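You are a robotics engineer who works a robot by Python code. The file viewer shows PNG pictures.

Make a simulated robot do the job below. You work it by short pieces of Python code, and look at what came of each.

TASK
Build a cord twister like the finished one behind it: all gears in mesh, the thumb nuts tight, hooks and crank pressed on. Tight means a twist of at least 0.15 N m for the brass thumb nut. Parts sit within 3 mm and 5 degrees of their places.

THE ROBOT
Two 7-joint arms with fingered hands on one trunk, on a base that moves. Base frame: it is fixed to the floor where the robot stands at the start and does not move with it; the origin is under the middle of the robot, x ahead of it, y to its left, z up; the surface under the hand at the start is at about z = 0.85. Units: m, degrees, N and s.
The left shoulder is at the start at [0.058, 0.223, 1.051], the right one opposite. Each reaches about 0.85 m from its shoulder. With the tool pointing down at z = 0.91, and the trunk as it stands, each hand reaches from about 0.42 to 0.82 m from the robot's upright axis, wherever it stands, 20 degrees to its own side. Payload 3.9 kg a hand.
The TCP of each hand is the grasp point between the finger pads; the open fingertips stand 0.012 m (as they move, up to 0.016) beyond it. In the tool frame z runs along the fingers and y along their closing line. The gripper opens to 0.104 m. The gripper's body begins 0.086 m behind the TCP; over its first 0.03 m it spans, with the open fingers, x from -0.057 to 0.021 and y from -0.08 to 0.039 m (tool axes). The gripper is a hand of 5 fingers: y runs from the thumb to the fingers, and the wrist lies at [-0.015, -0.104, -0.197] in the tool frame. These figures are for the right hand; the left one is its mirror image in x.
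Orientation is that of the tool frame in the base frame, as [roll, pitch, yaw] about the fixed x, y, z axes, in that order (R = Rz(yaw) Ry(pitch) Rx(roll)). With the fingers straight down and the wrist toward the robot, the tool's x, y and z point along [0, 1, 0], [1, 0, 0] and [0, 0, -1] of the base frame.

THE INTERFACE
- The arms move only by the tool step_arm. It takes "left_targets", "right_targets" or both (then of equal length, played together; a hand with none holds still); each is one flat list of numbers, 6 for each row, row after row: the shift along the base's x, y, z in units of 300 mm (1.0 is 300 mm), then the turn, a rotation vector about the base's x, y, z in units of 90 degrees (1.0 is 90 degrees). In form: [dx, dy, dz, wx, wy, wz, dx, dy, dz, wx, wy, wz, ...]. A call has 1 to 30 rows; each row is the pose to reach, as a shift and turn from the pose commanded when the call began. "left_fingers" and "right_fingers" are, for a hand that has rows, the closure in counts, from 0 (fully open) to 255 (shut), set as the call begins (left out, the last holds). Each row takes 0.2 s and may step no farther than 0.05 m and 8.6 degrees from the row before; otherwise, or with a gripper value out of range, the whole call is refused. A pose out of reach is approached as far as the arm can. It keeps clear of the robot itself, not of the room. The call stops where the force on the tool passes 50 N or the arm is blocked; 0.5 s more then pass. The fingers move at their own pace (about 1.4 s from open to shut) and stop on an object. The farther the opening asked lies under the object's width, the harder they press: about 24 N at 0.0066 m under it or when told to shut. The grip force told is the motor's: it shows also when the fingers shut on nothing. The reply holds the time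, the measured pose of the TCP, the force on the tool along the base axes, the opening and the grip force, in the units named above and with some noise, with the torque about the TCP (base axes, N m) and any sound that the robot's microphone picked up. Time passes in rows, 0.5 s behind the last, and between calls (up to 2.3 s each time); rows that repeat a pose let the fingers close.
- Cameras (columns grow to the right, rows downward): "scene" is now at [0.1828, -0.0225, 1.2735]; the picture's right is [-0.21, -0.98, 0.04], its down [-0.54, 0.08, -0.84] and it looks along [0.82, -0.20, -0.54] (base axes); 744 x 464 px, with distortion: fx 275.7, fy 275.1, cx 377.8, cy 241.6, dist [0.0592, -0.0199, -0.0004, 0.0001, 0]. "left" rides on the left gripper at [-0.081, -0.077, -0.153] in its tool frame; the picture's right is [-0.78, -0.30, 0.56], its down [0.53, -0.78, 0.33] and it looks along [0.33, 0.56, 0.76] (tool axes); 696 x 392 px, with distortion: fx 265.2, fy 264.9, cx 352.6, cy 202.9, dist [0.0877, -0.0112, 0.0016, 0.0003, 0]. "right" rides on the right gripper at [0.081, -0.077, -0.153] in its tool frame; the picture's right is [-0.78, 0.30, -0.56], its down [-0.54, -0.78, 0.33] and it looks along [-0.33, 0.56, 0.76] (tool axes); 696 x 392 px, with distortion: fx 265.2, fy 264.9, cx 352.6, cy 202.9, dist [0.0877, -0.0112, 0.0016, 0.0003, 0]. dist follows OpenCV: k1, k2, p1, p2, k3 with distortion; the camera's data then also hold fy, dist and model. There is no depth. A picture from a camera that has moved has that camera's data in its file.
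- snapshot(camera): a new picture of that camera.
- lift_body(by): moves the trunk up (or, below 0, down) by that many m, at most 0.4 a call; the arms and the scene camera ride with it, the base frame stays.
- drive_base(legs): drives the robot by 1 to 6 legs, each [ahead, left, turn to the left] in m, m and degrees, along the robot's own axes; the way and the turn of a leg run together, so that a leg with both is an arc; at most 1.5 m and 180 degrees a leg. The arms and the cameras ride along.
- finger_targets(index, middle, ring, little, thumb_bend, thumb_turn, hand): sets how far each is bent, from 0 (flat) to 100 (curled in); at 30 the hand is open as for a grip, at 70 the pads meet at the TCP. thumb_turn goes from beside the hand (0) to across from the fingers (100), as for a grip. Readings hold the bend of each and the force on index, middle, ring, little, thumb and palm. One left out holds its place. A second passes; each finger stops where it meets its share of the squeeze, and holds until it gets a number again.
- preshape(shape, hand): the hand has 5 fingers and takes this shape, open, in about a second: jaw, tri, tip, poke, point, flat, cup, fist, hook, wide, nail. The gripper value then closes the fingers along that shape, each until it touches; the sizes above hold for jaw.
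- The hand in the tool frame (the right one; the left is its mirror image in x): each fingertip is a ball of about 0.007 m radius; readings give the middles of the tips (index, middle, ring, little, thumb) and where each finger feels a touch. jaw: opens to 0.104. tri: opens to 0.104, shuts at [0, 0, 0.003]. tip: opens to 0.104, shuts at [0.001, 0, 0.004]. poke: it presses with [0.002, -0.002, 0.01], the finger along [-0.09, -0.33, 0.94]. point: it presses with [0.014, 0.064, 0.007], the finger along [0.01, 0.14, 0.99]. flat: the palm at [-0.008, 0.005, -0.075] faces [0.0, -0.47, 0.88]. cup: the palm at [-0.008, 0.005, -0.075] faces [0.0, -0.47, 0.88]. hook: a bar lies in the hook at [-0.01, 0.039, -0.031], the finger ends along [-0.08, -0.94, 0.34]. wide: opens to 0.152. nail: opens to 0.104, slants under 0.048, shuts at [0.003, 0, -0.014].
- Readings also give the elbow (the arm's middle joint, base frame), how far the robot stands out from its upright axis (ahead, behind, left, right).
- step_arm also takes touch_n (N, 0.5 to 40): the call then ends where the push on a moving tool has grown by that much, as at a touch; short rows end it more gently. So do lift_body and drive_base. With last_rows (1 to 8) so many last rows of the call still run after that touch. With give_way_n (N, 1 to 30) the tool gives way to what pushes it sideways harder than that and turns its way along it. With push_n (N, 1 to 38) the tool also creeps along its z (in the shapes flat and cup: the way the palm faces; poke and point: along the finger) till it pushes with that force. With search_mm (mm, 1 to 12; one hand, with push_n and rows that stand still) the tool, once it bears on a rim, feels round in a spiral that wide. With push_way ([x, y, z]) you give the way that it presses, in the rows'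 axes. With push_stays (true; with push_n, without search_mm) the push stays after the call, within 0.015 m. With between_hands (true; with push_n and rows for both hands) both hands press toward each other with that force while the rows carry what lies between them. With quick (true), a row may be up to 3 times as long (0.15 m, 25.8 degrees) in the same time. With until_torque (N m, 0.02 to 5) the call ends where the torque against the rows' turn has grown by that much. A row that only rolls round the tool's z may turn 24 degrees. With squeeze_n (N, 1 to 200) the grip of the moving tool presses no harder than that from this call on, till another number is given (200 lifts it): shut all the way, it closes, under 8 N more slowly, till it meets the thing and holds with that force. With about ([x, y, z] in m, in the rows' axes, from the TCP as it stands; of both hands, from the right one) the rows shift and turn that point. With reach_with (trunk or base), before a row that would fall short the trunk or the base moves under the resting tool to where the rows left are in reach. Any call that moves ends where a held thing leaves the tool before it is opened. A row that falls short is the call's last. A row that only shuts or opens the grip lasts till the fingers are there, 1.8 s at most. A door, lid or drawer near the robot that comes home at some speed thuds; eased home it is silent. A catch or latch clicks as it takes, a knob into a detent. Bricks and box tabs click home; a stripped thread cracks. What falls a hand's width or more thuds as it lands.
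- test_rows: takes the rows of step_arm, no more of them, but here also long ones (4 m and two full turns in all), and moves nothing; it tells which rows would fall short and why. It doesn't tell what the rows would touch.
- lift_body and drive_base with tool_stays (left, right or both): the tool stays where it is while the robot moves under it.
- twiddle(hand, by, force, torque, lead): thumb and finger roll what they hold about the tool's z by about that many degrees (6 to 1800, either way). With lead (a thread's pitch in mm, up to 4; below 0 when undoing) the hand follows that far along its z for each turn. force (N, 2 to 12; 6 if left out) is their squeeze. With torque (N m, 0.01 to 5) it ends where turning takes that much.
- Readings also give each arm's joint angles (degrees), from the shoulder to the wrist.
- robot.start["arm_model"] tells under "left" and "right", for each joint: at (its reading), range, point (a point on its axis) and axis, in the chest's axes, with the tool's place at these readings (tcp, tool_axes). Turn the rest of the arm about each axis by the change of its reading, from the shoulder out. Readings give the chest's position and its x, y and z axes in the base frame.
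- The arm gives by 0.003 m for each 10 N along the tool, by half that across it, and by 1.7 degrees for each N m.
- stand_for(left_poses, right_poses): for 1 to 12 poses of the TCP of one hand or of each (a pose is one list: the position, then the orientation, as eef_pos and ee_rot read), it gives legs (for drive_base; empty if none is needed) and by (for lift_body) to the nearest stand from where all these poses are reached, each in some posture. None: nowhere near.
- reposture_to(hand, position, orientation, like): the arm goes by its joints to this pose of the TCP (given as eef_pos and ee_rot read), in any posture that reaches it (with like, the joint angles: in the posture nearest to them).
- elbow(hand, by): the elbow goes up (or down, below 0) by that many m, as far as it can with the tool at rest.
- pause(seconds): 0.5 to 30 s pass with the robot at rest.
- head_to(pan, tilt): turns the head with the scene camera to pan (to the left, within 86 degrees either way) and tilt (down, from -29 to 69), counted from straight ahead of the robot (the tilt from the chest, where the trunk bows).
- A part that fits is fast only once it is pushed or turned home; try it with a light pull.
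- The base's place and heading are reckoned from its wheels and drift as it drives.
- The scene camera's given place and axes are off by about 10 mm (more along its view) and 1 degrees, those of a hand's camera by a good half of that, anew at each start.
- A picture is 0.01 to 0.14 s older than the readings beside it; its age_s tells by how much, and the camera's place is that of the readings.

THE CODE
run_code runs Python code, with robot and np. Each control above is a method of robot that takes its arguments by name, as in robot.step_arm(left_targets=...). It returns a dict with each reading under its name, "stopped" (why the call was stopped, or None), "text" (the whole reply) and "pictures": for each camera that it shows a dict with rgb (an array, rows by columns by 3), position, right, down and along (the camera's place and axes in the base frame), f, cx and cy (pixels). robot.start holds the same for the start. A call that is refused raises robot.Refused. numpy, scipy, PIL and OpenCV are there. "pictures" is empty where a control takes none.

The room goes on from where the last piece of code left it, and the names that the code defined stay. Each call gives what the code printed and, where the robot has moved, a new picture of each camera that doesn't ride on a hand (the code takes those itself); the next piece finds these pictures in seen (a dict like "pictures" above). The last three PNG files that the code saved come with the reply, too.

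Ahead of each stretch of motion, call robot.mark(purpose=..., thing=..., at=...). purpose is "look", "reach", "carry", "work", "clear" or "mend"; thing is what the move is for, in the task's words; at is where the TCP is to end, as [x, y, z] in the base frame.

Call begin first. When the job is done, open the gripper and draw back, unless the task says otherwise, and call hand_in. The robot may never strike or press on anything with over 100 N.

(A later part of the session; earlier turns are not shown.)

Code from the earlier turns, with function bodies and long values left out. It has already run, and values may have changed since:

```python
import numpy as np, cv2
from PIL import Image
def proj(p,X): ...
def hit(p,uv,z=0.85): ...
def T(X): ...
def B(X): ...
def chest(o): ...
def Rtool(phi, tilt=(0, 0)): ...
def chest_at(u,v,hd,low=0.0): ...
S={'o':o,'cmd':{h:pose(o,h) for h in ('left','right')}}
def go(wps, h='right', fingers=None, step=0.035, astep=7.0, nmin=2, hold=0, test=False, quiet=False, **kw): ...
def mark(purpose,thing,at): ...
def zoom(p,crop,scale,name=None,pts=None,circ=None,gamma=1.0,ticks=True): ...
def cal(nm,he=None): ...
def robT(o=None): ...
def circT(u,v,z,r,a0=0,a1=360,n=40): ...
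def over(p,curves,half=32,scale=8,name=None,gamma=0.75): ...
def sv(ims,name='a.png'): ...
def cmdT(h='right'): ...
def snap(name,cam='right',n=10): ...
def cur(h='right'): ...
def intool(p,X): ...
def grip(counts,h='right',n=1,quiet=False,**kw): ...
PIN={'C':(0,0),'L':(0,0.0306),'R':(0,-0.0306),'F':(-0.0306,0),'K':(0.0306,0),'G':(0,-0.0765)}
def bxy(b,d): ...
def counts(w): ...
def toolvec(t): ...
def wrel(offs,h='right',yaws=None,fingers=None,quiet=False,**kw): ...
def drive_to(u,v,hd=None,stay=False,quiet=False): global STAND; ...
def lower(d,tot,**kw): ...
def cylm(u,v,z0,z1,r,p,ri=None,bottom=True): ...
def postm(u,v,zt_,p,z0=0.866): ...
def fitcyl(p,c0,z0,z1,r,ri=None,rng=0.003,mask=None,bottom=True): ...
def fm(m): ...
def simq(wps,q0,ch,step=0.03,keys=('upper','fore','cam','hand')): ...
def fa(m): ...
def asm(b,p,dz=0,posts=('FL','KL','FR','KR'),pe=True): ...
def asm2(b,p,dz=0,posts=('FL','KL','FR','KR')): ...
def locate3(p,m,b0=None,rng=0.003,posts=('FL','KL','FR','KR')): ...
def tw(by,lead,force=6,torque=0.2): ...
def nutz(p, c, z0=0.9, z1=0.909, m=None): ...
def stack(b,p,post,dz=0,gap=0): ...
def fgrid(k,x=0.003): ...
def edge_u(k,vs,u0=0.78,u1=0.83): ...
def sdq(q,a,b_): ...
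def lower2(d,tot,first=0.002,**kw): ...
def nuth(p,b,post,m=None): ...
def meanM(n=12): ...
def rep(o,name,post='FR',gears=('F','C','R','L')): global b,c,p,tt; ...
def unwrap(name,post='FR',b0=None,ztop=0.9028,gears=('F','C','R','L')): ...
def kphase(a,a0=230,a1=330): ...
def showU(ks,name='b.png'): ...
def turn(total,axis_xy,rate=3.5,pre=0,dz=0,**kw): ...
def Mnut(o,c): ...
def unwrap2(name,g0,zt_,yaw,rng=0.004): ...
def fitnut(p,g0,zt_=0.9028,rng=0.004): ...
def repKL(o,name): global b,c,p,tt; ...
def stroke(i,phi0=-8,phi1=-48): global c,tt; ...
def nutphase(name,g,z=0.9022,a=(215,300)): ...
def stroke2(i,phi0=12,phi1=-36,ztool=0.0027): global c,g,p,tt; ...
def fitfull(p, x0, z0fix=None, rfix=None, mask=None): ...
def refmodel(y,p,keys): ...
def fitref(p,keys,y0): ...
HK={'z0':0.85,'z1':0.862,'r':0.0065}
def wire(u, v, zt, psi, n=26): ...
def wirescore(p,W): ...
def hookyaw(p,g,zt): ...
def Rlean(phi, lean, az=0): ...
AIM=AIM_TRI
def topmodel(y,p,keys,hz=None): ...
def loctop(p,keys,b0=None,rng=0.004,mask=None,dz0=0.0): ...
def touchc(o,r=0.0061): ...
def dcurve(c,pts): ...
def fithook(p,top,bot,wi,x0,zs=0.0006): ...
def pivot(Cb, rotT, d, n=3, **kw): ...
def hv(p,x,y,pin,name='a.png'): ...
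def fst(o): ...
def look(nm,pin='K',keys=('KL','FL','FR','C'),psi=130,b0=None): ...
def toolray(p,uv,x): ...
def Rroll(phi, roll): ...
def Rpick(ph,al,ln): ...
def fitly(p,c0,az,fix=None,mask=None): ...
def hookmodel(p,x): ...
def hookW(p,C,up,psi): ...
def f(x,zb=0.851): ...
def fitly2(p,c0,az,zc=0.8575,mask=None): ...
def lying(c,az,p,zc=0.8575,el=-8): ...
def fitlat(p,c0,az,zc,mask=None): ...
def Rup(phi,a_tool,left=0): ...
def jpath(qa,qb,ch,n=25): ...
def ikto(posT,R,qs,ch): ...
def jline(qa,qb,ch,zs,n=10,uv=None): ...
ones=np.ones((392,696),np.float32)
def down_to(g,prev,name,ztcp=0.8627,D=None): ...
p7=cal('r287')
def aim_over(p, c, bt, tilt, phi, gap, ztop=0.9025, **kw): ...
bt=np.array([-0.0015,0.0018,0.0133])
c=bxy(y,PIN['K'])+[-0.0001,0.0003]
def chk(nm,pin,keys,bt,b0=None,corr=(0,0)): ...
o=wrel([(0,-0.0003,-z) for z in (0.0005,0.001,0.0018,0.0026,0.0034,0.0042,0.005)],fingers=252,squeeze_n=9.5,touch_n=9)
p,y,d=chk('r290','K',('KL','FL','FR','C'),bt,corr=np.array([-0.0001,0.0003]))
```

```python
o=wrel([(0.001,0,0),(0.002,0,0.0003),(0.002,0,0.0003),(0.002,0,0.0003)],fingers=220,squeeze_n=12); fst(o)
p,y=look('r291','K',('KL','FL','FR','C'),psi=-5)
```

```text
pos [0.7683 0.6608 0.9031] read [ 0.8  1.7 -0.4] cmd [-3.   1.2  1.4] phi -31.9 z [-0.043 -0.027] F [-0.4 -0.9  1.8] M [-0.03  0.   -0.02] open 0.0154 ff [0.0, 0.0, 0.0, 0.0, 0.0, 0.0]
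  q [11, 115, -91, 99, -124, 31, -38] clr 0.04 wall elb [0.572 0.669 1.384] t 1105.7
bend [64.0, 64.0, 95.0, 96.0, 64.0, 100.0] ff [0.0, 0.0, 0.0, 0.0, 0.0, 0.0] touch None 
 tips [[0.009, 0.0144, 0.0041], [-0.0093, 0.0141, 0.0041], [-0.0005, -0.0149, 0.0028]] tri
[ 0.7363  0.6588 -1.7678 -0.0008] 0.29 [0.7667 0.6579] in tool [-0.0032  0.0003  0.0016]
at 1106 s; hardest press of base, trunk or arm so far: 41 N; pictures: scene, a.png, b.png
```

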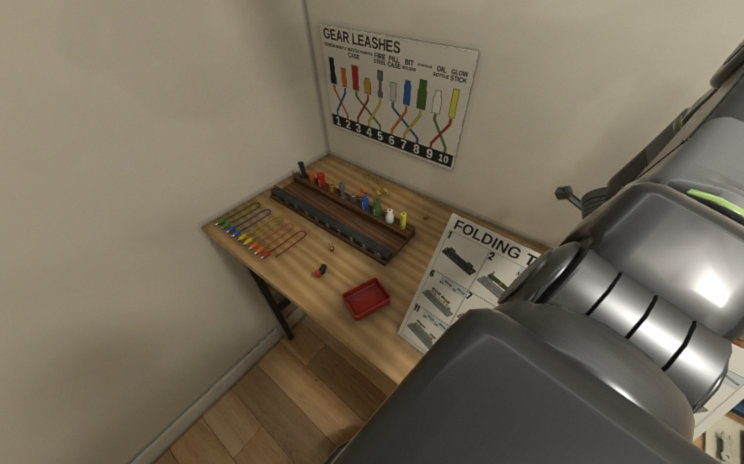

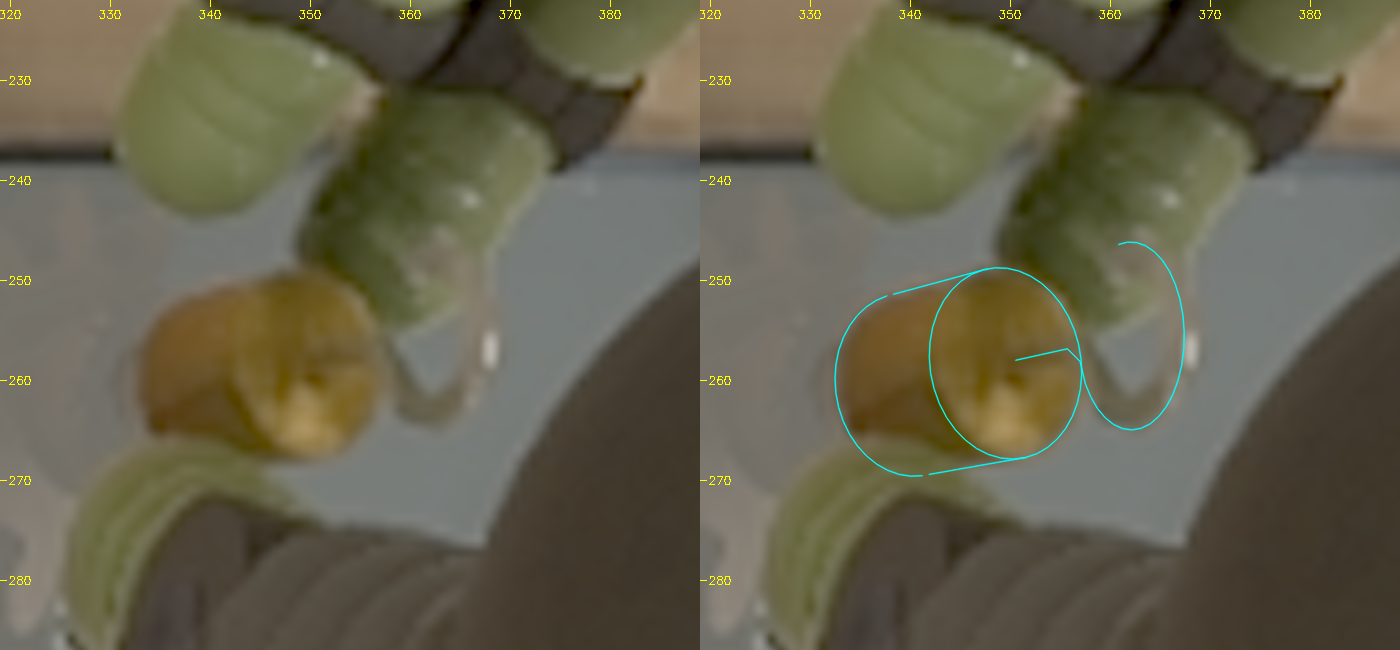

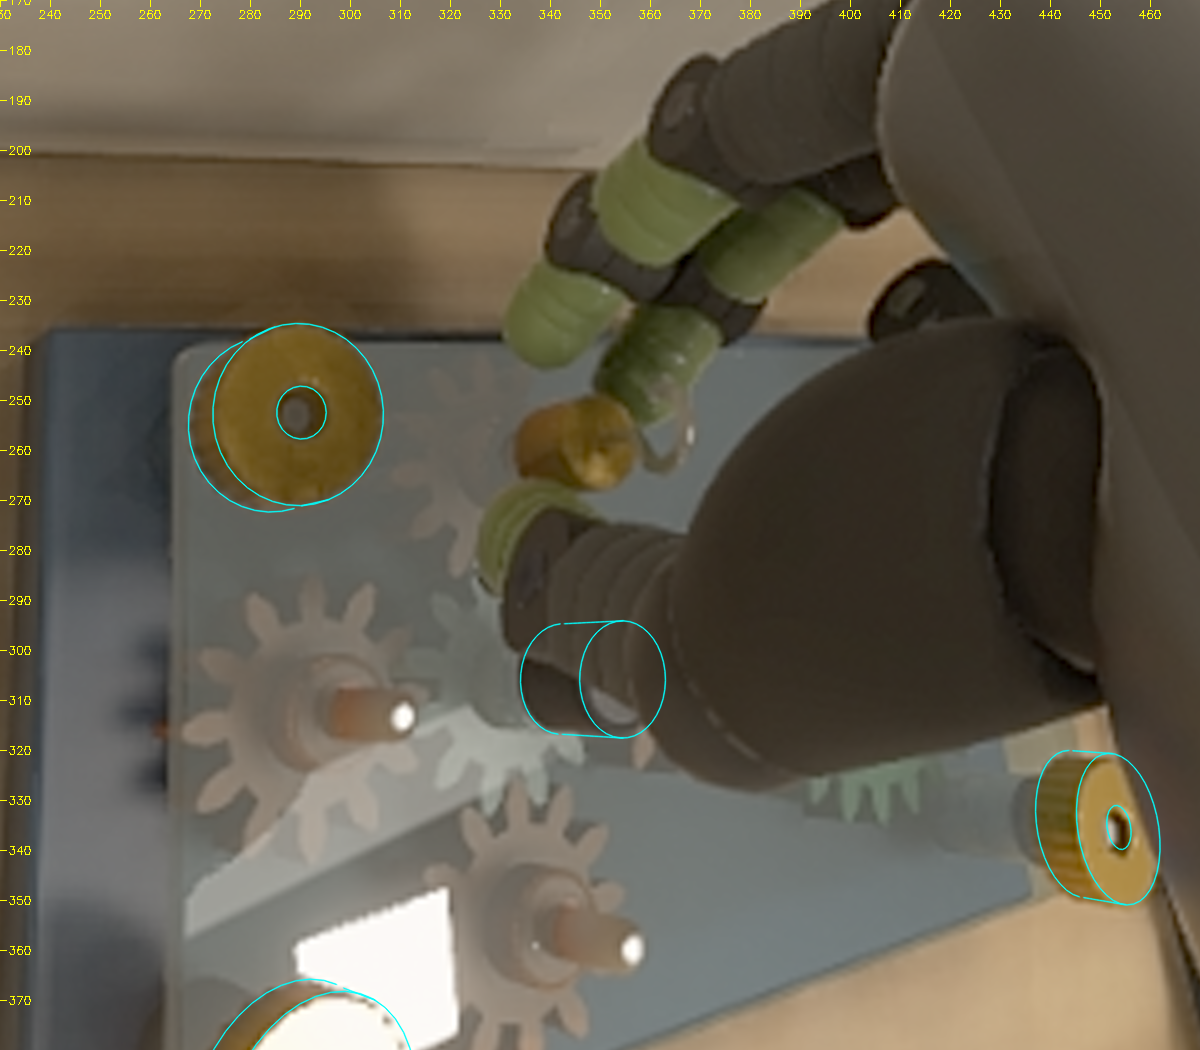

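```python
BP=y[:3].copy(); mark('work','hook',cur())
d=toolvec([-0.0018,-0.0007,0]); S['cmd']['right']=S['cmd']['right']
o=wrel([(d[0]*0.5,d[1]*0.5,0.0004),(d[0]*0.5,d[1]*0.5,0.0006),(d[0]*0.5,d[1]*0.5,0.0006)],fingers=250,squeeze_n=3); fst(o)
f0=T(o['right_wrist_force'])
o=wrel([(0,0,z) for z in (0.0006,0.0012,0.0018,0.0018,0.0018)],touch_n=2.2); fst(o); print('pull',T(o['right_wrist_force'])-f0)
p,y=look('r292','K',('KL','FL','FR','C'),psi=-5)
```

```text
pos [0.7681 0.6601 0.9048] read [-0.8  1.5 -0.6] cmd [-3.6  1.3  0.3] phi -31.8 z [-0.043 -0.026] F [ 0.5 -0.2  0. ] M [-0.04 -0.    0.01] open 0.0051 ff [0.9, 1.2, 0.1, 0.0, 1.9, 0.0]
  q [11, 115, -91, 99, -124, 30, -38] clr 0.039 wall elb [0.572 0.669 1.385] t 1106.8
bend [69.0, 69.0, 98.0, 99.0, 67.0, 100.0] ff [0.9, 1.2, 0.1, 0.0, 1.9, 0.0] touch [[0.0032, 0.005, 0.0036], [-0.0056, 0.0048, 0.0029], None, None, [-0.0005, -0.0056, 0.0021]] 
 tips [[0.0073, 0.0087, 0.0039], [-0.0089, 0.0077, 0.0036], [0.0, -0.0098, 0.0028]] tri
pos [0.768  0.6608 0.9054] read [1.  1.6 0.1] cmd [0.3 0.5 0. ] phi -31.8 z [-0.043 -0.027] F [-0.1  0.1 -1.8] M [ 0.01 -0.01  0.04] open 0.0051 ff [0.9, 1.7, 0.1, 0.1, 2.0, 0.0]
  q [11, 115, -91, 99, -124, 31, -38] clr 0.04 wall elb [0.572 0.669 1.386] t 1108.5
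  STOPPED: stopped in row 5 (right hand): the force on the tool changed by as much as was asked; the commanded pose now l
bend [69.0, 69.0, 98.0, 99.0, 67.0, 100.0] ff [0.9, 1.7, 0.1, 0.1, 2.0, 0.0] touch [[0.0037, 0.005, 0.0026], [-0.005, 0.0048, 0.0035], None, None, [-0.0014, -0.0056, 0.0016]] 
 tips [[0.0095, 0.0089, 0.0044], [-0.0089, 0.0077, 0.0036], [0.0002, -0.0114, 0.0032]] tri
pull [-0.61360837  0.27108075 -1.8       ]
[ 0.7362  0.6594 -1.6525 -0.0005] 0.31 [0.7666 0.6585] in tool [-0.0025  0.0001  0.0035]
at 1108 s; hardest press of base, trunk or arm so far: 41 N; pictures: scene, a.png, b.png
```

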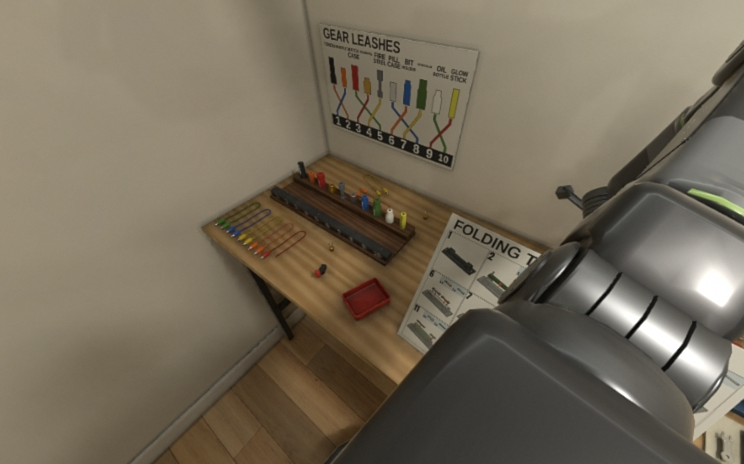

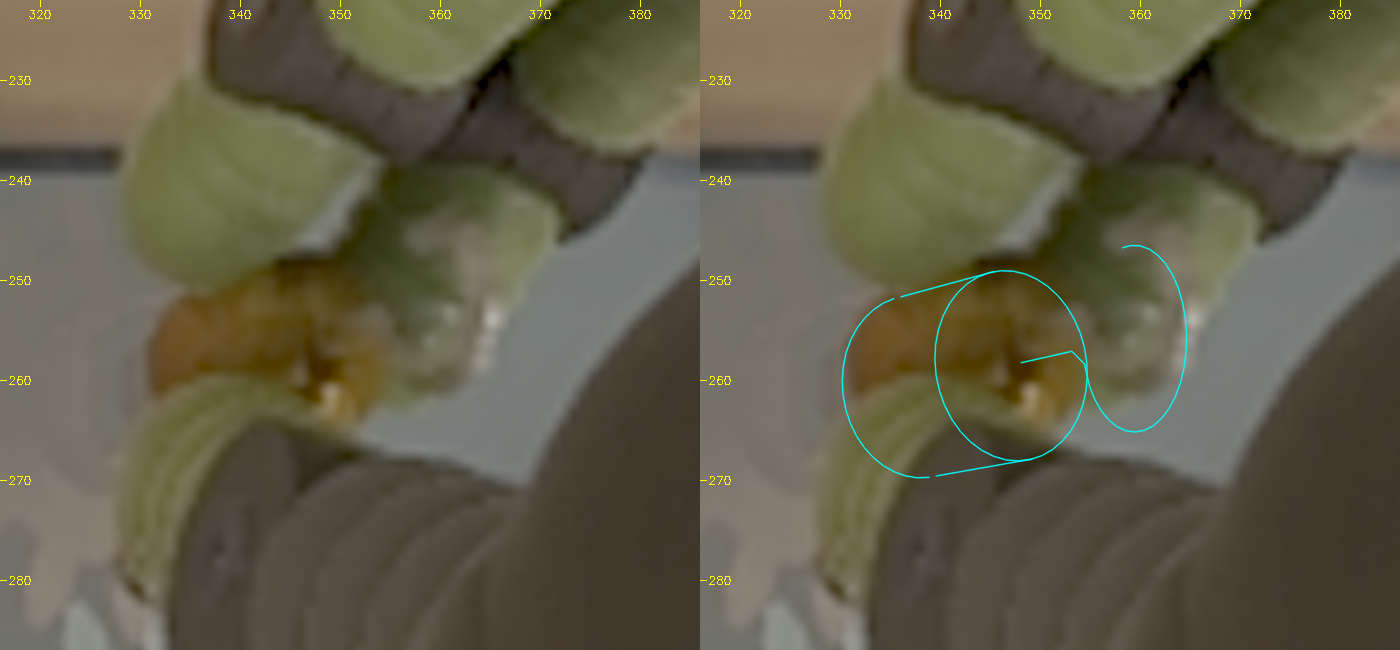

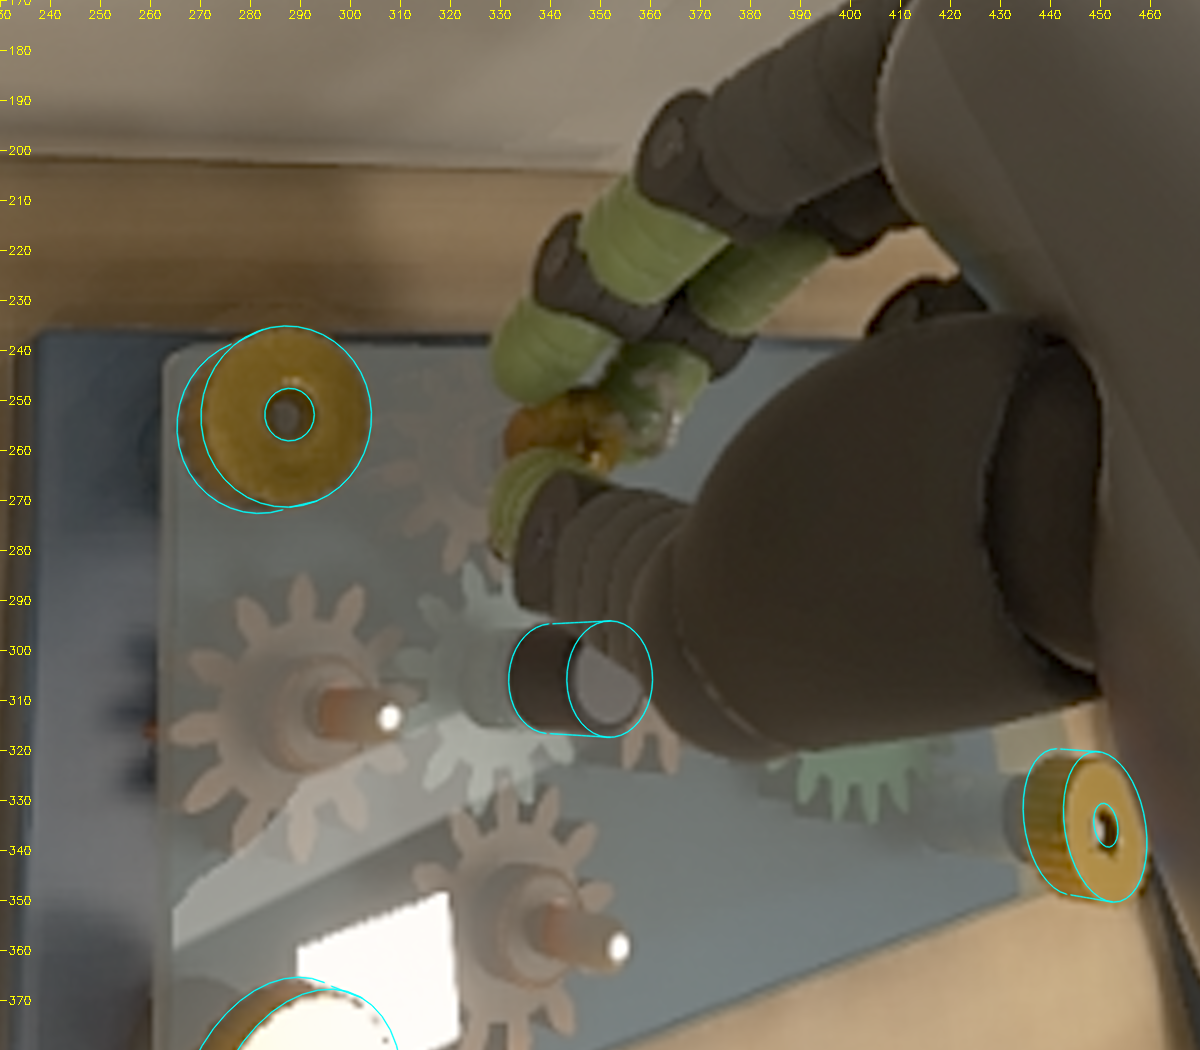

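```python
p=cal('r279'); g3,s=fitcyl(p,T(hit(p,np.array([[263.5,167.5]]),0.855)[0])[:2],**HK,rng=0.008,mask=ones); print(g3,s); sv([over(p,cylm(*g3,0.85,0.862,0.0065,p),25,10)])
o=S['o']; q0=np.array(o['right_joint angles']); ch=chest(o); st0=robT(); print(np.round(st0,3)); Lp=bxy(BP,PIN['L'])
up_=[(cur()+[-0.002,0,0.042],-30)]
for phi in (-15,0,15):
    q2,m=simq(up_+[((0.73,0.85,0.95),-10),((*g3,0.92),phi),((*g3,0.863),phi)],q0,ch); print(phi,q2.round(0),fa(m))
for st in [(0.043,0.78,84),(0.043,0.82,84),(0.04,0.80,78),(0.04,0.85,78),(0.035,0.80,72)]:
    q1,m=simq(up_,q0,ch); q1,a_,b_=sdq(q1,st0,st); c2=chest_at(*st); print(st,a_,b_)
    for phi in (0,15):
        q2,m=simq([((*g3,0.92),phi),((*g3,0.863),phi)],q1,c2); q3,m2=simq([((*g3,0.93),phi),((*Lp,0.95),0),((*Lp,0.906),0)],q2,c2); print('  ',phi,q2.round(0),fa(m),'\n       L',q3.round(0),fa(m2))
```

```text
[0.71154296 1.08368006] 0.7063246729709243
[ 0.043  0.74  84.   ]
-15 [  29.   57.  -32.   69. -154.   88.  -80.] -0.037u e0.000 j5:9 q6:29 dq12 up-37 fo5 ha18 ca55 fi26 wa44
0 [  23.   61.  -30.   75. -152.   79.  -88.] -0.024u e0.000 j5:11 q6:29 dq10 up-24 fo18 ha22 ca55 fi25 wa44
15 [  18.   66.  -30.   79. -149.   67.  -98.] -0.008u e0.000 j5:15 q6:29 dq9 up-8 fo32 ha30 ca54 fi26 wa44
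(0.043, 0.78, 84) worst (0.057, 'wall')  tcp [0.762 0.705 0.939] phi -30 
   0 [  15.   71.  -32.   84. -145.   75.  -82.] 0.002u e0.000 j5:18 q6:32 dq7 up2 fo38 ha22 ca55 fi25 wa62 
       L [  53.  129. -120.  107. -163.   25.  -52.] 0.010u e0.000 j5:1 q6:21 dq9 up10 fo43 ha32 ca72 fi29 wa130
   15 [  10.   77.  -33.   87. -143.   62.  -89.] 0.023u e0.000 j5:21 q6:32 dq6 up23 fo50 ha30 ca54 fi26 wa63 
       L [  52.  129. -120.  107. -163.   25.  -52.] 0.033u e0.000 j5:1 q6:21 dq8 up33 fo53 ha39 ca72 fi30 wa130
(0.043, 0.82, 84) worst (0.057, 'wall')  tcp [0.762 0.745 0.939] phi -30 
   0 [   8.   80.  -34.   90. -141.   70.  -74.] 0.022h e0.000 j5:23 q6:32 dq6 up36 fo48 ha22 ca55 fi25 wa62 
       L [  59.  134. -125.  104. -163.   21.  -58.] 0.032h e0.000 j5:1 q6:17 dq10 up47 fo53 ha32 ca72 fi29 wa130
   15 [   5.   87.  -39.   92. -141.   55.  -79.] 0.030h e0.000 j5:23 q6:32 dq6 up61 fo57 ha30 ca54 fi26 wa63 
       L [  59.  134. -125.  104. -163.   21.  -58.] 0.039h e0.000 j5:1 q6:17 dq10 up72 fo61 ha39 ca72 fi30 wa130
(0.04, 0.8, 78) worst (0.057, 'wall')  tcp [0.747 0.65  0.939] phi -36 
   0 [  23.   64.  -34.   82. -150.   78.  -88.] -0.025u e0.000 j5:13 q6:32 dq6 up-25 fo18 ha22 ca55 fi25 wa63 
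       L [  45.  123. -112.  106. -163.   25.  -50.] -0.018u e0.000 j5:1 q6:20 dq10 up-18 fo23 ha32 ca72 fi29 wa130
   15 [  18.   69.  -33.   85. -147.   66.  -98.] -0.008u e0.000 j5:16 q6:32 dq6 up-8 fo30 ha30 ca54 fi26 wa64 
       L [  45.  123. -112.  106. -163.   25.  -50.] -0.000u e0.000 j5:1 q6:20 dq8 up0 fo37 ha39 ca72 fi30 wa130
(0.04, 0.85, 78) worst (0.057, 'wall')  tcp [0.747 0.7   0.939] phi -36 
   0 [  13.   74.  -33.   90. -145.   73.  -80.] 0.010u e0.000 j5:18 q6:32 dq6 up10 fo38 ha22 ca55 fi25 wa64 
       L [  55.  128. -120.  102. -163.   20.  -59.] 0.019u e0.000 j5:1 q6:15 dq10 up19 fo42 ha32 ca72 fi29 wa130
   15 [   8.   80.  -35.   92. -144.   59.  -88.] 0.030h e0.000 j5:20 q6:32 dq6 up34 fo48 ha30 ca54 fi26 wa65 
       L [  55.  128. -120.  102. -163.   20.  -58.] 0.039h e0.000 j5:1 q6:15 dq9 up44 fo52 ha39 ca72 fi30 wa130
(0.035, 0.8, 72) worst (0.057, 'wall')  tcp [0.722 0.577 0.939] phi -42 
   0 [  33.   55.  -38.   75. -155.   79.  -95.] -0.049u e0.000 j5:8 q6:32 dq6 up-49 fo-4 ha22 ca55 fi25 wa74 
       L [  26.  116.  -93.  104. -162.   25.  -45.] -0.044u e0.000 j5:1 q6:21 dq11 up-44 fo-2 ha32 ca72 fi29 wa130
   15 [  29.   59.  -36.   79. -152.   69. -106.] -0.040u e0.000 j5:12 q6:32 dq6 up-40 fo2 ha30 ca54 fi26 wa75 
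       L [  27.  116.  -94.  104. -162.   25.  -46.] -0.034u e0.000 j5:2 q6:21 dq10 up-34 fo5 ha39 ca72 fi30 wa130
at 1108 s; hardest press of base, trunk or arm so far: 41 N; pictures: a.png
```

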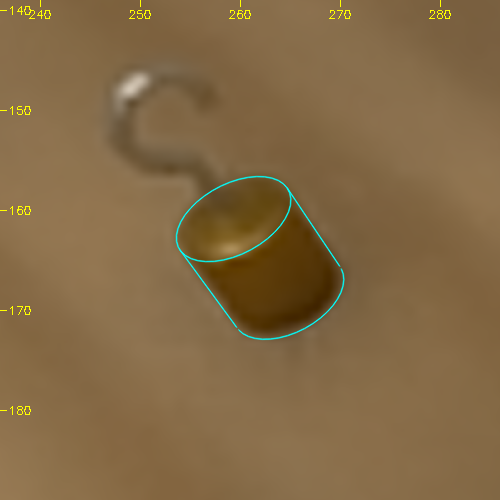

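```python
c=cmdT(); st1=(0.043,0.81,84)
wps=[(c+[-0.0012,0,0],None),(c+[-0.0015,0,0.001],None),(c+[-0.002,0,0.02],None),(c+[-0.004,0.002,0.043],-30),((0.725,0.83,0.95),-5),((0.711,1.008,0.925),15)]
q1,m=simq([(w[0],w[1] if w[1] is not None else -32) for w in wps[2:]],q0,ch); print(q1.round(0),fa(m)); q1,a_,b_=sdq(q1,st0,st1); print(a_,b_); c2=chest_at(*st1)
q2,m=simq([((*g3,0.90),15),((*g3,0.863),15)],q1,c2); print(q2.round(0),fa(m)); q3,m2=simq([((*g3,0.91),15),((0.72,0.85,0.945),0),((*Lp,0.945),-10),((*Lp,0.906),-10)],q2,c2); print(q3.round(0),fa(m2))
mark('clear','hook',c+[0,0,0.043])
o=go(wps[:2],fingers=212,squeeze_n=6,nmin=2); fst(o)
if max(o['right_finger forces'])<0.6:
    o=go(wps[2:4],step=0.012,touch_n=2.5) if False else go(wps[2:4],step=0.012)
    p,y=look('r293','K',('KL','FL','FR','C'),psi=-5)
```

```text
[   6.   93.  -36.   98. -135.   58.  -81.] 0.063f e0.000 j2:23 q6:29 dq6 up96 fo63 ha70 ca109 fi79 wa46
worst (0.039, 'fing')  tcp [0.706 1.082 0.917] phi 15 
[   6.   84.  -37.   91. -141.   57.  -82.] 0.030h e0.000 j5:23 q6:56 dq3 up52 fo55 ha30 ca54 fi26 wa148
[  46.  127. -120.  106. -162.   27.  -39.] 0.040h e0.000 j5:1 q6:22 dq9 up64 fo59 ha40 ca73 fi30 wa118
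pos [0.7669 0.6601 0.9076] read [-0.   1.3 -0.7] cmd [-0.1  1.2 -1.1] phi -31.8 z [-0.041 -0.027] F [-0.7 -0.4 -0.8] M [-0.01  0.01 -0.04] open 0.0117 ff [0.1, 0.1, 0.0, 0.0, 0.0, 0.1]
  q [11, 116, -91, 99, -124, 31, -38] clr 0.041 wall elb [0.571 0.669 1.388] t 1109.3
bend [65.0, 66.0, 98.0, 99.0, 65.0, 100.0] ff [0.1, 0.1, 0.0, 0.0, 0.0, 0.1] touch None 
 tips [[0.0085, 0.0132, 0.0044], [-0.0091, 0.0122, 0.0041], [0.0001, -0.0144, 0.0026]] tri
pos [0.7628 0.6623 0.9493] read [ 0.1  1.5 -1.1] cmd [ 1.5  1.  -0.8] phi -30.1 z [0.002 0.003] F [ 0.5  0.  -0.1] M [-0.02 -0.01  0.  ] open 0.0177 ff [0.1, 0.1, 0.0, 0.1, 0.0, 0.0]
  q [13, 123, -92, 106, -129, 30, -35] clr 0.055 wall elb [0.551 0.657 1.424] t 1111.0
[ 0.7361  0.6588 -1.8273 -0.0016] 0.53 [0.7665 0.6578] in tool [-0.0022  0.0055  0.0483]
at 1111 s; hardest press of base, trunk or arm so far: 41 N; pictures: scene, a.png, b.png
```

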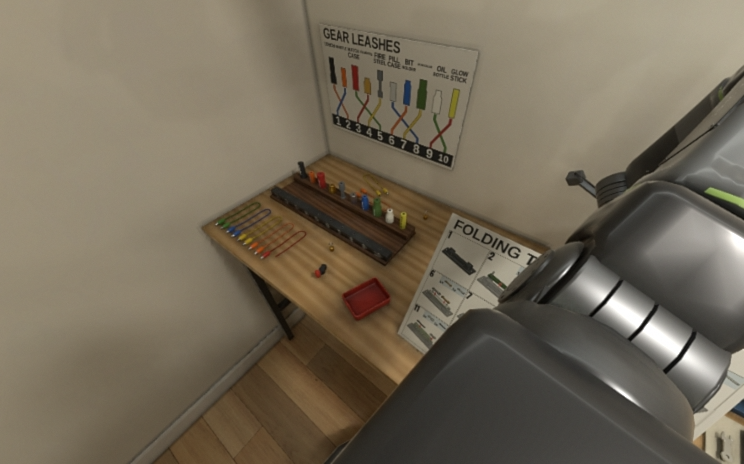

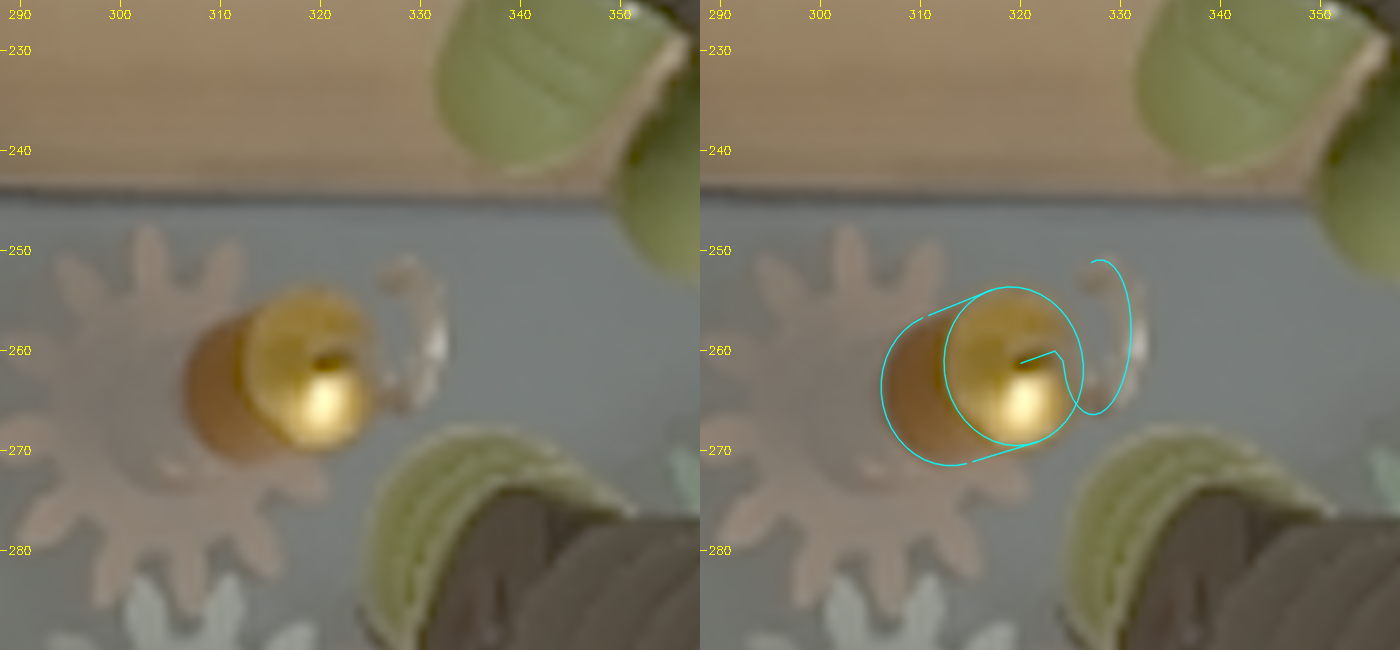

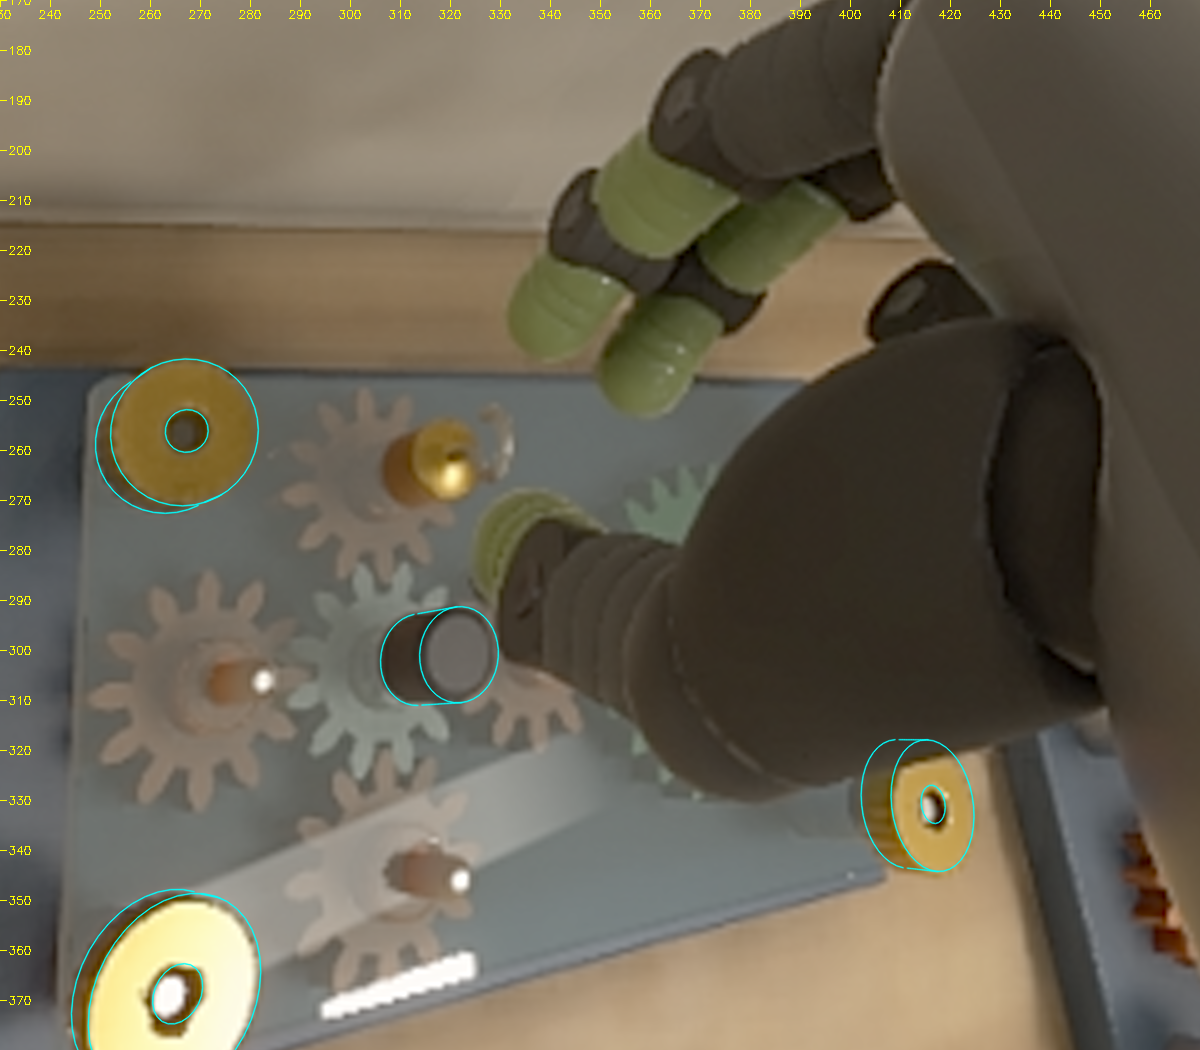

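```python
BP=y[:3].copy(); H3=g3.copy(); mark('reach','hook',(*H3,0.863))
o=go(wps[4:],fingers=counts(0.03))
o=drive_to(*st1)
p=snap('r294'); g,s=fitcyl(p,H3,**HK,rng=0.012,mask=ones); print(g,s,intool(p,(*g,0.8585))); sv([over(p,cylm(*g,HK['z0'],HK['z1'],HK['r'],p),40,8)]); Image.fromarray(p['rgb']).save('b.png')
```

```text
pos [0.7095 1.009  0.9259] read [-0.3  0.3 -0.2] cmd [ 1.5 -1.  -0.9] phi 15.0 z [0.003 0.   ] F [-0.3  0.3  0. ] M [0.   0.01 0.01] open 0.0287 ff [0.1, 0.0, 0.0, 0.1, 0.1, 0.0]
  q [7, 94, -38, 98, -135, 58, -80] clr 0.064 fore elb [0.597 0.707 1.277] t 1114.0
robot [ 0.045  0.814 83.8  ] took 1.7
pos [0.7125 1.0775 0.9245] read [-0.2  0.6 -0.7] cmd [-0.1  0.2 -0.2] phi 14.9 z [0.004 0.   ] F [-0.1  0.2  0.3] M [ 0.01 -0.01 -0.02] open 0.0287 ff [0.0, 0.0, 0.0, 0.1, 0.1, 0.1]
  q [7, 94, -38, 98, -135, 58, -80] clr 0.049 fing elb [0.599 0.775 1.276] t 1115.7
[0.71313379 1.08285844] 0.5606317269073429 [0.00511955 0.00172817 0.06599607]
at 1116 s; hardest press of base, trunk or arm so far: 41 N; pictures: scene, a.png, b.png
```

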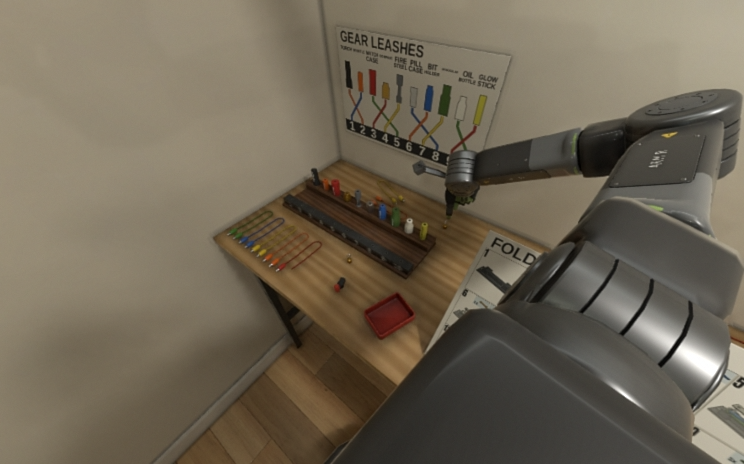

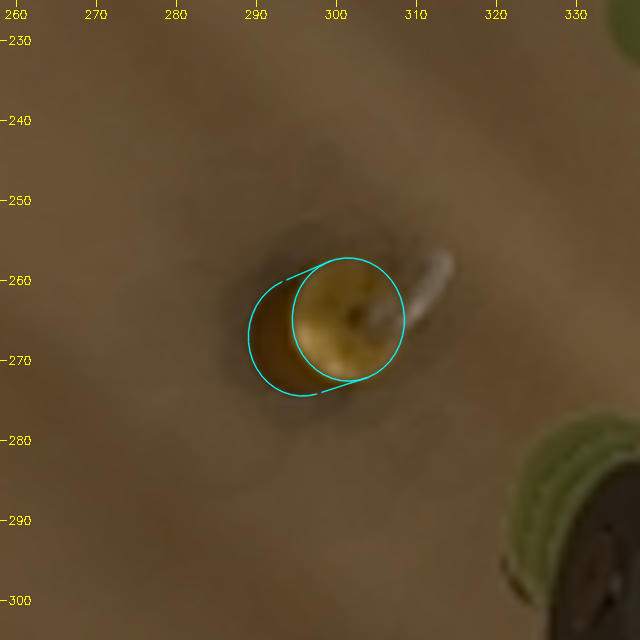

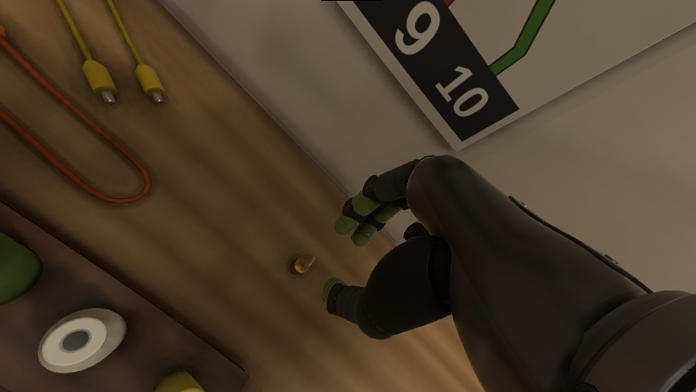

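```python
H3=g.copy()
def down_to(g,prev,name,ztcp=0.8637,D=None,aim=None):
    D=D or HK; aim=AIM if aim is None else aim
    p=cal(prev); t=intool(p,(*g,ztcp-0.004)); d=toolvec([t[0]-aim[0],t[1]-aim[1],0]); c=(cmdT()+cur())/2; dz=ztcp-c[2]
    o=go([(c+[d[0],d[1],dz*0.4],None),(c+[d[0],d[1],dz],None)],step=0.008,touch_n=2.5)
    p=snap(name); g,s=fitcyl(p,g,**D,mask=ones); t=intool(p,(*g,ztcp-0.004)); print(g,round(s,2),t)
    sv([over(p,cylm(*g,D['z0'],D['z1'],D['r'],p),40,8)]); return g,t
g,t=down_to(H3,'r294','r295')
```

```text
pos [0.71   1.0811 0.864 ] read [-0.5  1.9 -0.9] cmd [ 1.6  2.4 -0.3] phi 14.9 z [0.003 0.001] F [-0.7  0.3 -0.4] M [ 0.01 -0.04 -0.01] open 0.0287 ff [0.0, 0.0, 0.1, 0.0, 0.0, 0.0]
  q [7, 83, -38, 92, -143, 58, -81] clr 0.025 fing elb [0.595 0.78  1.218] t 1118.6
[0.71244357 1.08263773] 0.48 [0.00084905 0.00270041 0.00434911]
at 1119 s; hardest press of base, trunk or arm so far: 41 N; pictures: scene, a.png
```

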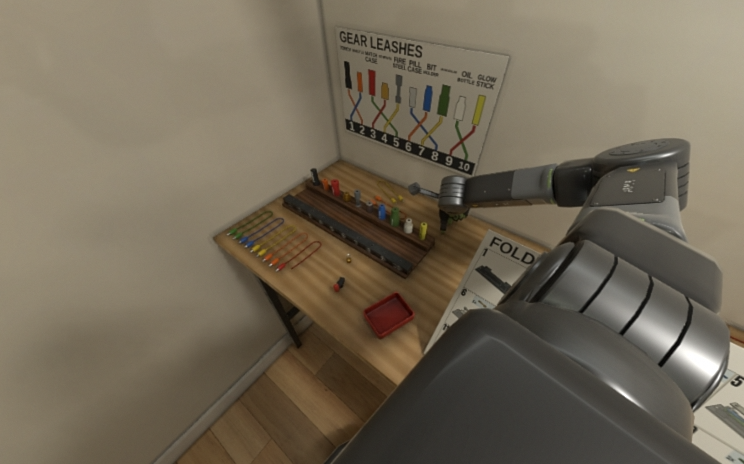

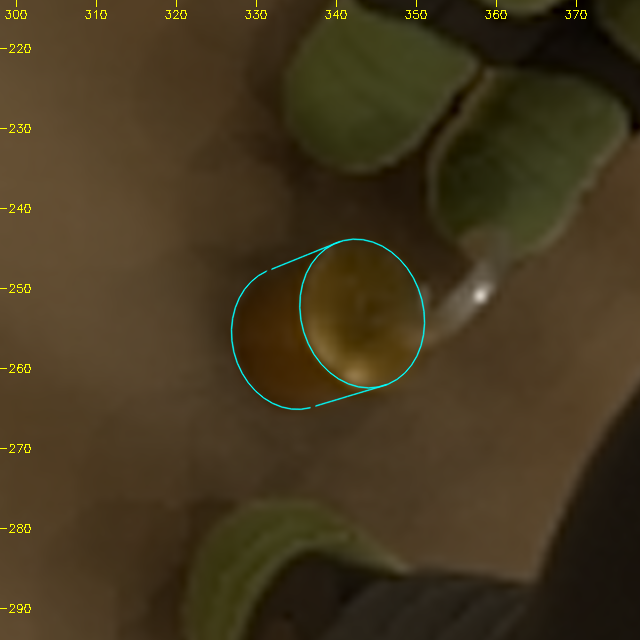

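```python
AIMH=np.array([-0.0012,0.0012])
def centre_close(g,t,n1,n2,sq=6,dz=0.0,D=None):
    D=D or HK
    if abs(t[0]-AIMH[0])>0.0008 or abs(t[1]-AIMH[1])>0.0012 or dz:
        d=toolvec([t[0]-AIMH[0],t[1]-AIMH[1],0])*0.85; d[2]=dz; o=wrel([d,d],quiet=True)
    p=snap(n1); g,s=fitcyl(p,g,**D,mask=ones); t=intool(p,(*g,0.8595)); print(g,round(s,2),t,cur())
    if abs(t[0]-AIMH[0])<0.0011 and abs(t[1]-AIMH[1])<0.0016:
        o=grip(250,squeeze_n=sq); fst(o); p2=snap(n2); sv([zoom(p,(320,230,370,280),14,gamma=0.5),zoom(p2,(320,230,370,280),14,gamma=0.5)])
    return g,t
g,t=centre_close(g,t,'r296','r297')
```

```text
[0.71232333 1.08303086] 0.47 [-0.00079001  0.00120924  0.00459291] [0.71094282 1.08348141 0.86409047]
pos [0.7115 1.0833 0.8647] read [-0.5  1.9 -0.8] cmd [ 1.   2.2 -1. ] phi 14.9 z [0.003 0.001] F [ 0.6  0.  -1.2] M [ 0.01 -0.04 -0.03] open 0.0052 ff [3.2, 2.5, 0.0, 0.0, 5.0, 0.1]
  q [7, 83, -38, 91, -143, 58, -81] clr 0.027 fing elb [0.595 0.781 1.216] t 1121.0
bend [69.0, 70.0, 99.0, 100.0, 67.0, 100.0] ff [3.2, 2.5, 0.0, 0.0, 5.0, 0.1] touch [[0.0055, 0.0043, 0.003], [-0.0047, 0.004, 0.0033], None, None, [-0.0003, -0.0063, 0.0035]] 
 tips [[0.0088, 0.0076, 0.0043], [-0.0083, 0.0068, 0.0028], [0.0, -0.0115, 0.0034]] tri
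at 1121 s; hardest press of base, trunk or arm so far: 41 N; pictures: scene, a.png
```

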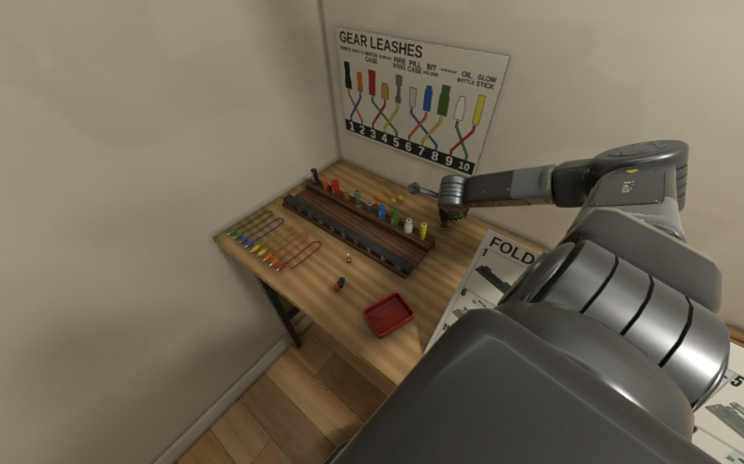

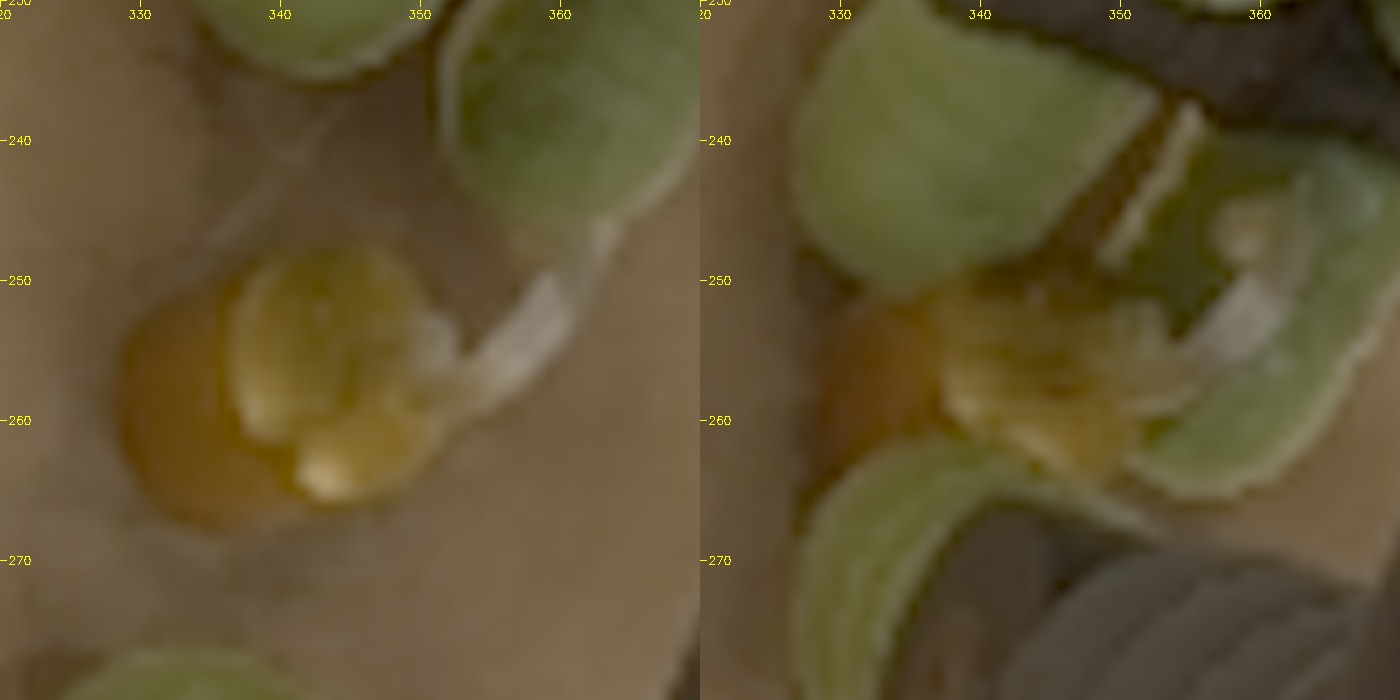

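```python
Lp=bxy(BP,PIN['L']); mark('carry','hook',(*Lp,0.906))
c=cmdT(); wps=[(c+[0,0,0.008],15),(c+[0.002,-0.01,0.04],14),((0.725,0.86,0.935),0),((Lp[0]-0.002,Lp[1]+0.04,0.937),-10),((Lp[0]-0.001,Lp[1]+0.001,0.931),-10)]
q2,m=simq(wps,np.array(S['o']['right_joint angles']),chest(S['o'])); print(q2.round(0),fa(m))
o=go(wps,step=0.033); fst(o)
p=snap('r298'); y,s,c2=loctop(p,['KL','FL','FR','C','K'],rng=0.008); print(y.round(4),s); zoom(p,(230,150,490,392),4.5,'b.png',gamma=0.6,circ=[proj(p,B(c)) for c in c2])
sv([zoom(cal('r297'),(320,230,370,280),14,gamma=0.5),zoom(p,(320,230,370,280),14,gamma=0.5)])
```

```text
[  42.  129. -116.  109. -161.   27.  -40.] 0.040h e0.000 j5:2 q6:26 dq8 up63 fo61 ha40 ca72 fi31 wa119
pos [0.7342 0.6903 0.9332] read [-1.1  1.1  1. ] cmd [ 1.9 -0.2 -2.2] phi -9.9 z [ 0.002 -0.002] F [ 0.2 -1.  -1.1] M [-0.01  0.02  0.02] open 0.0052 ff [4.0, 3.5, 0.0, 0.0, 4.8, 0.0]
  q [44, 130, -116, 109, -159, 28, -44] clr 0.085 fore elb [0.515 0.622 1.401] t 1125.1
bend [70.0, 70.0, 100.0, 100.0, 67.0, 100.0] ff [4.0, 3.5, 0.0, 0.0, 4.8, 0.0] touch [[0.0053, 0.0052, 0.0034], [-0.0057, 0.0038, 0.0032], None, None, [-0.001, -0.0061, 0.0036]] 
 tips [[0.0085, 0.0071, 0.0036], [-0.0083, 0.0068, 0.0028], [-0.0017, -0.0122, 0.0031]] tri
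[ 0.7359  0.6588 -2.0529 -0.0016] 0.304970957920469
at 1125 s; hardest press of base, trunk or arm so far: 41 N; pictures: scene, b.png, a.png
```

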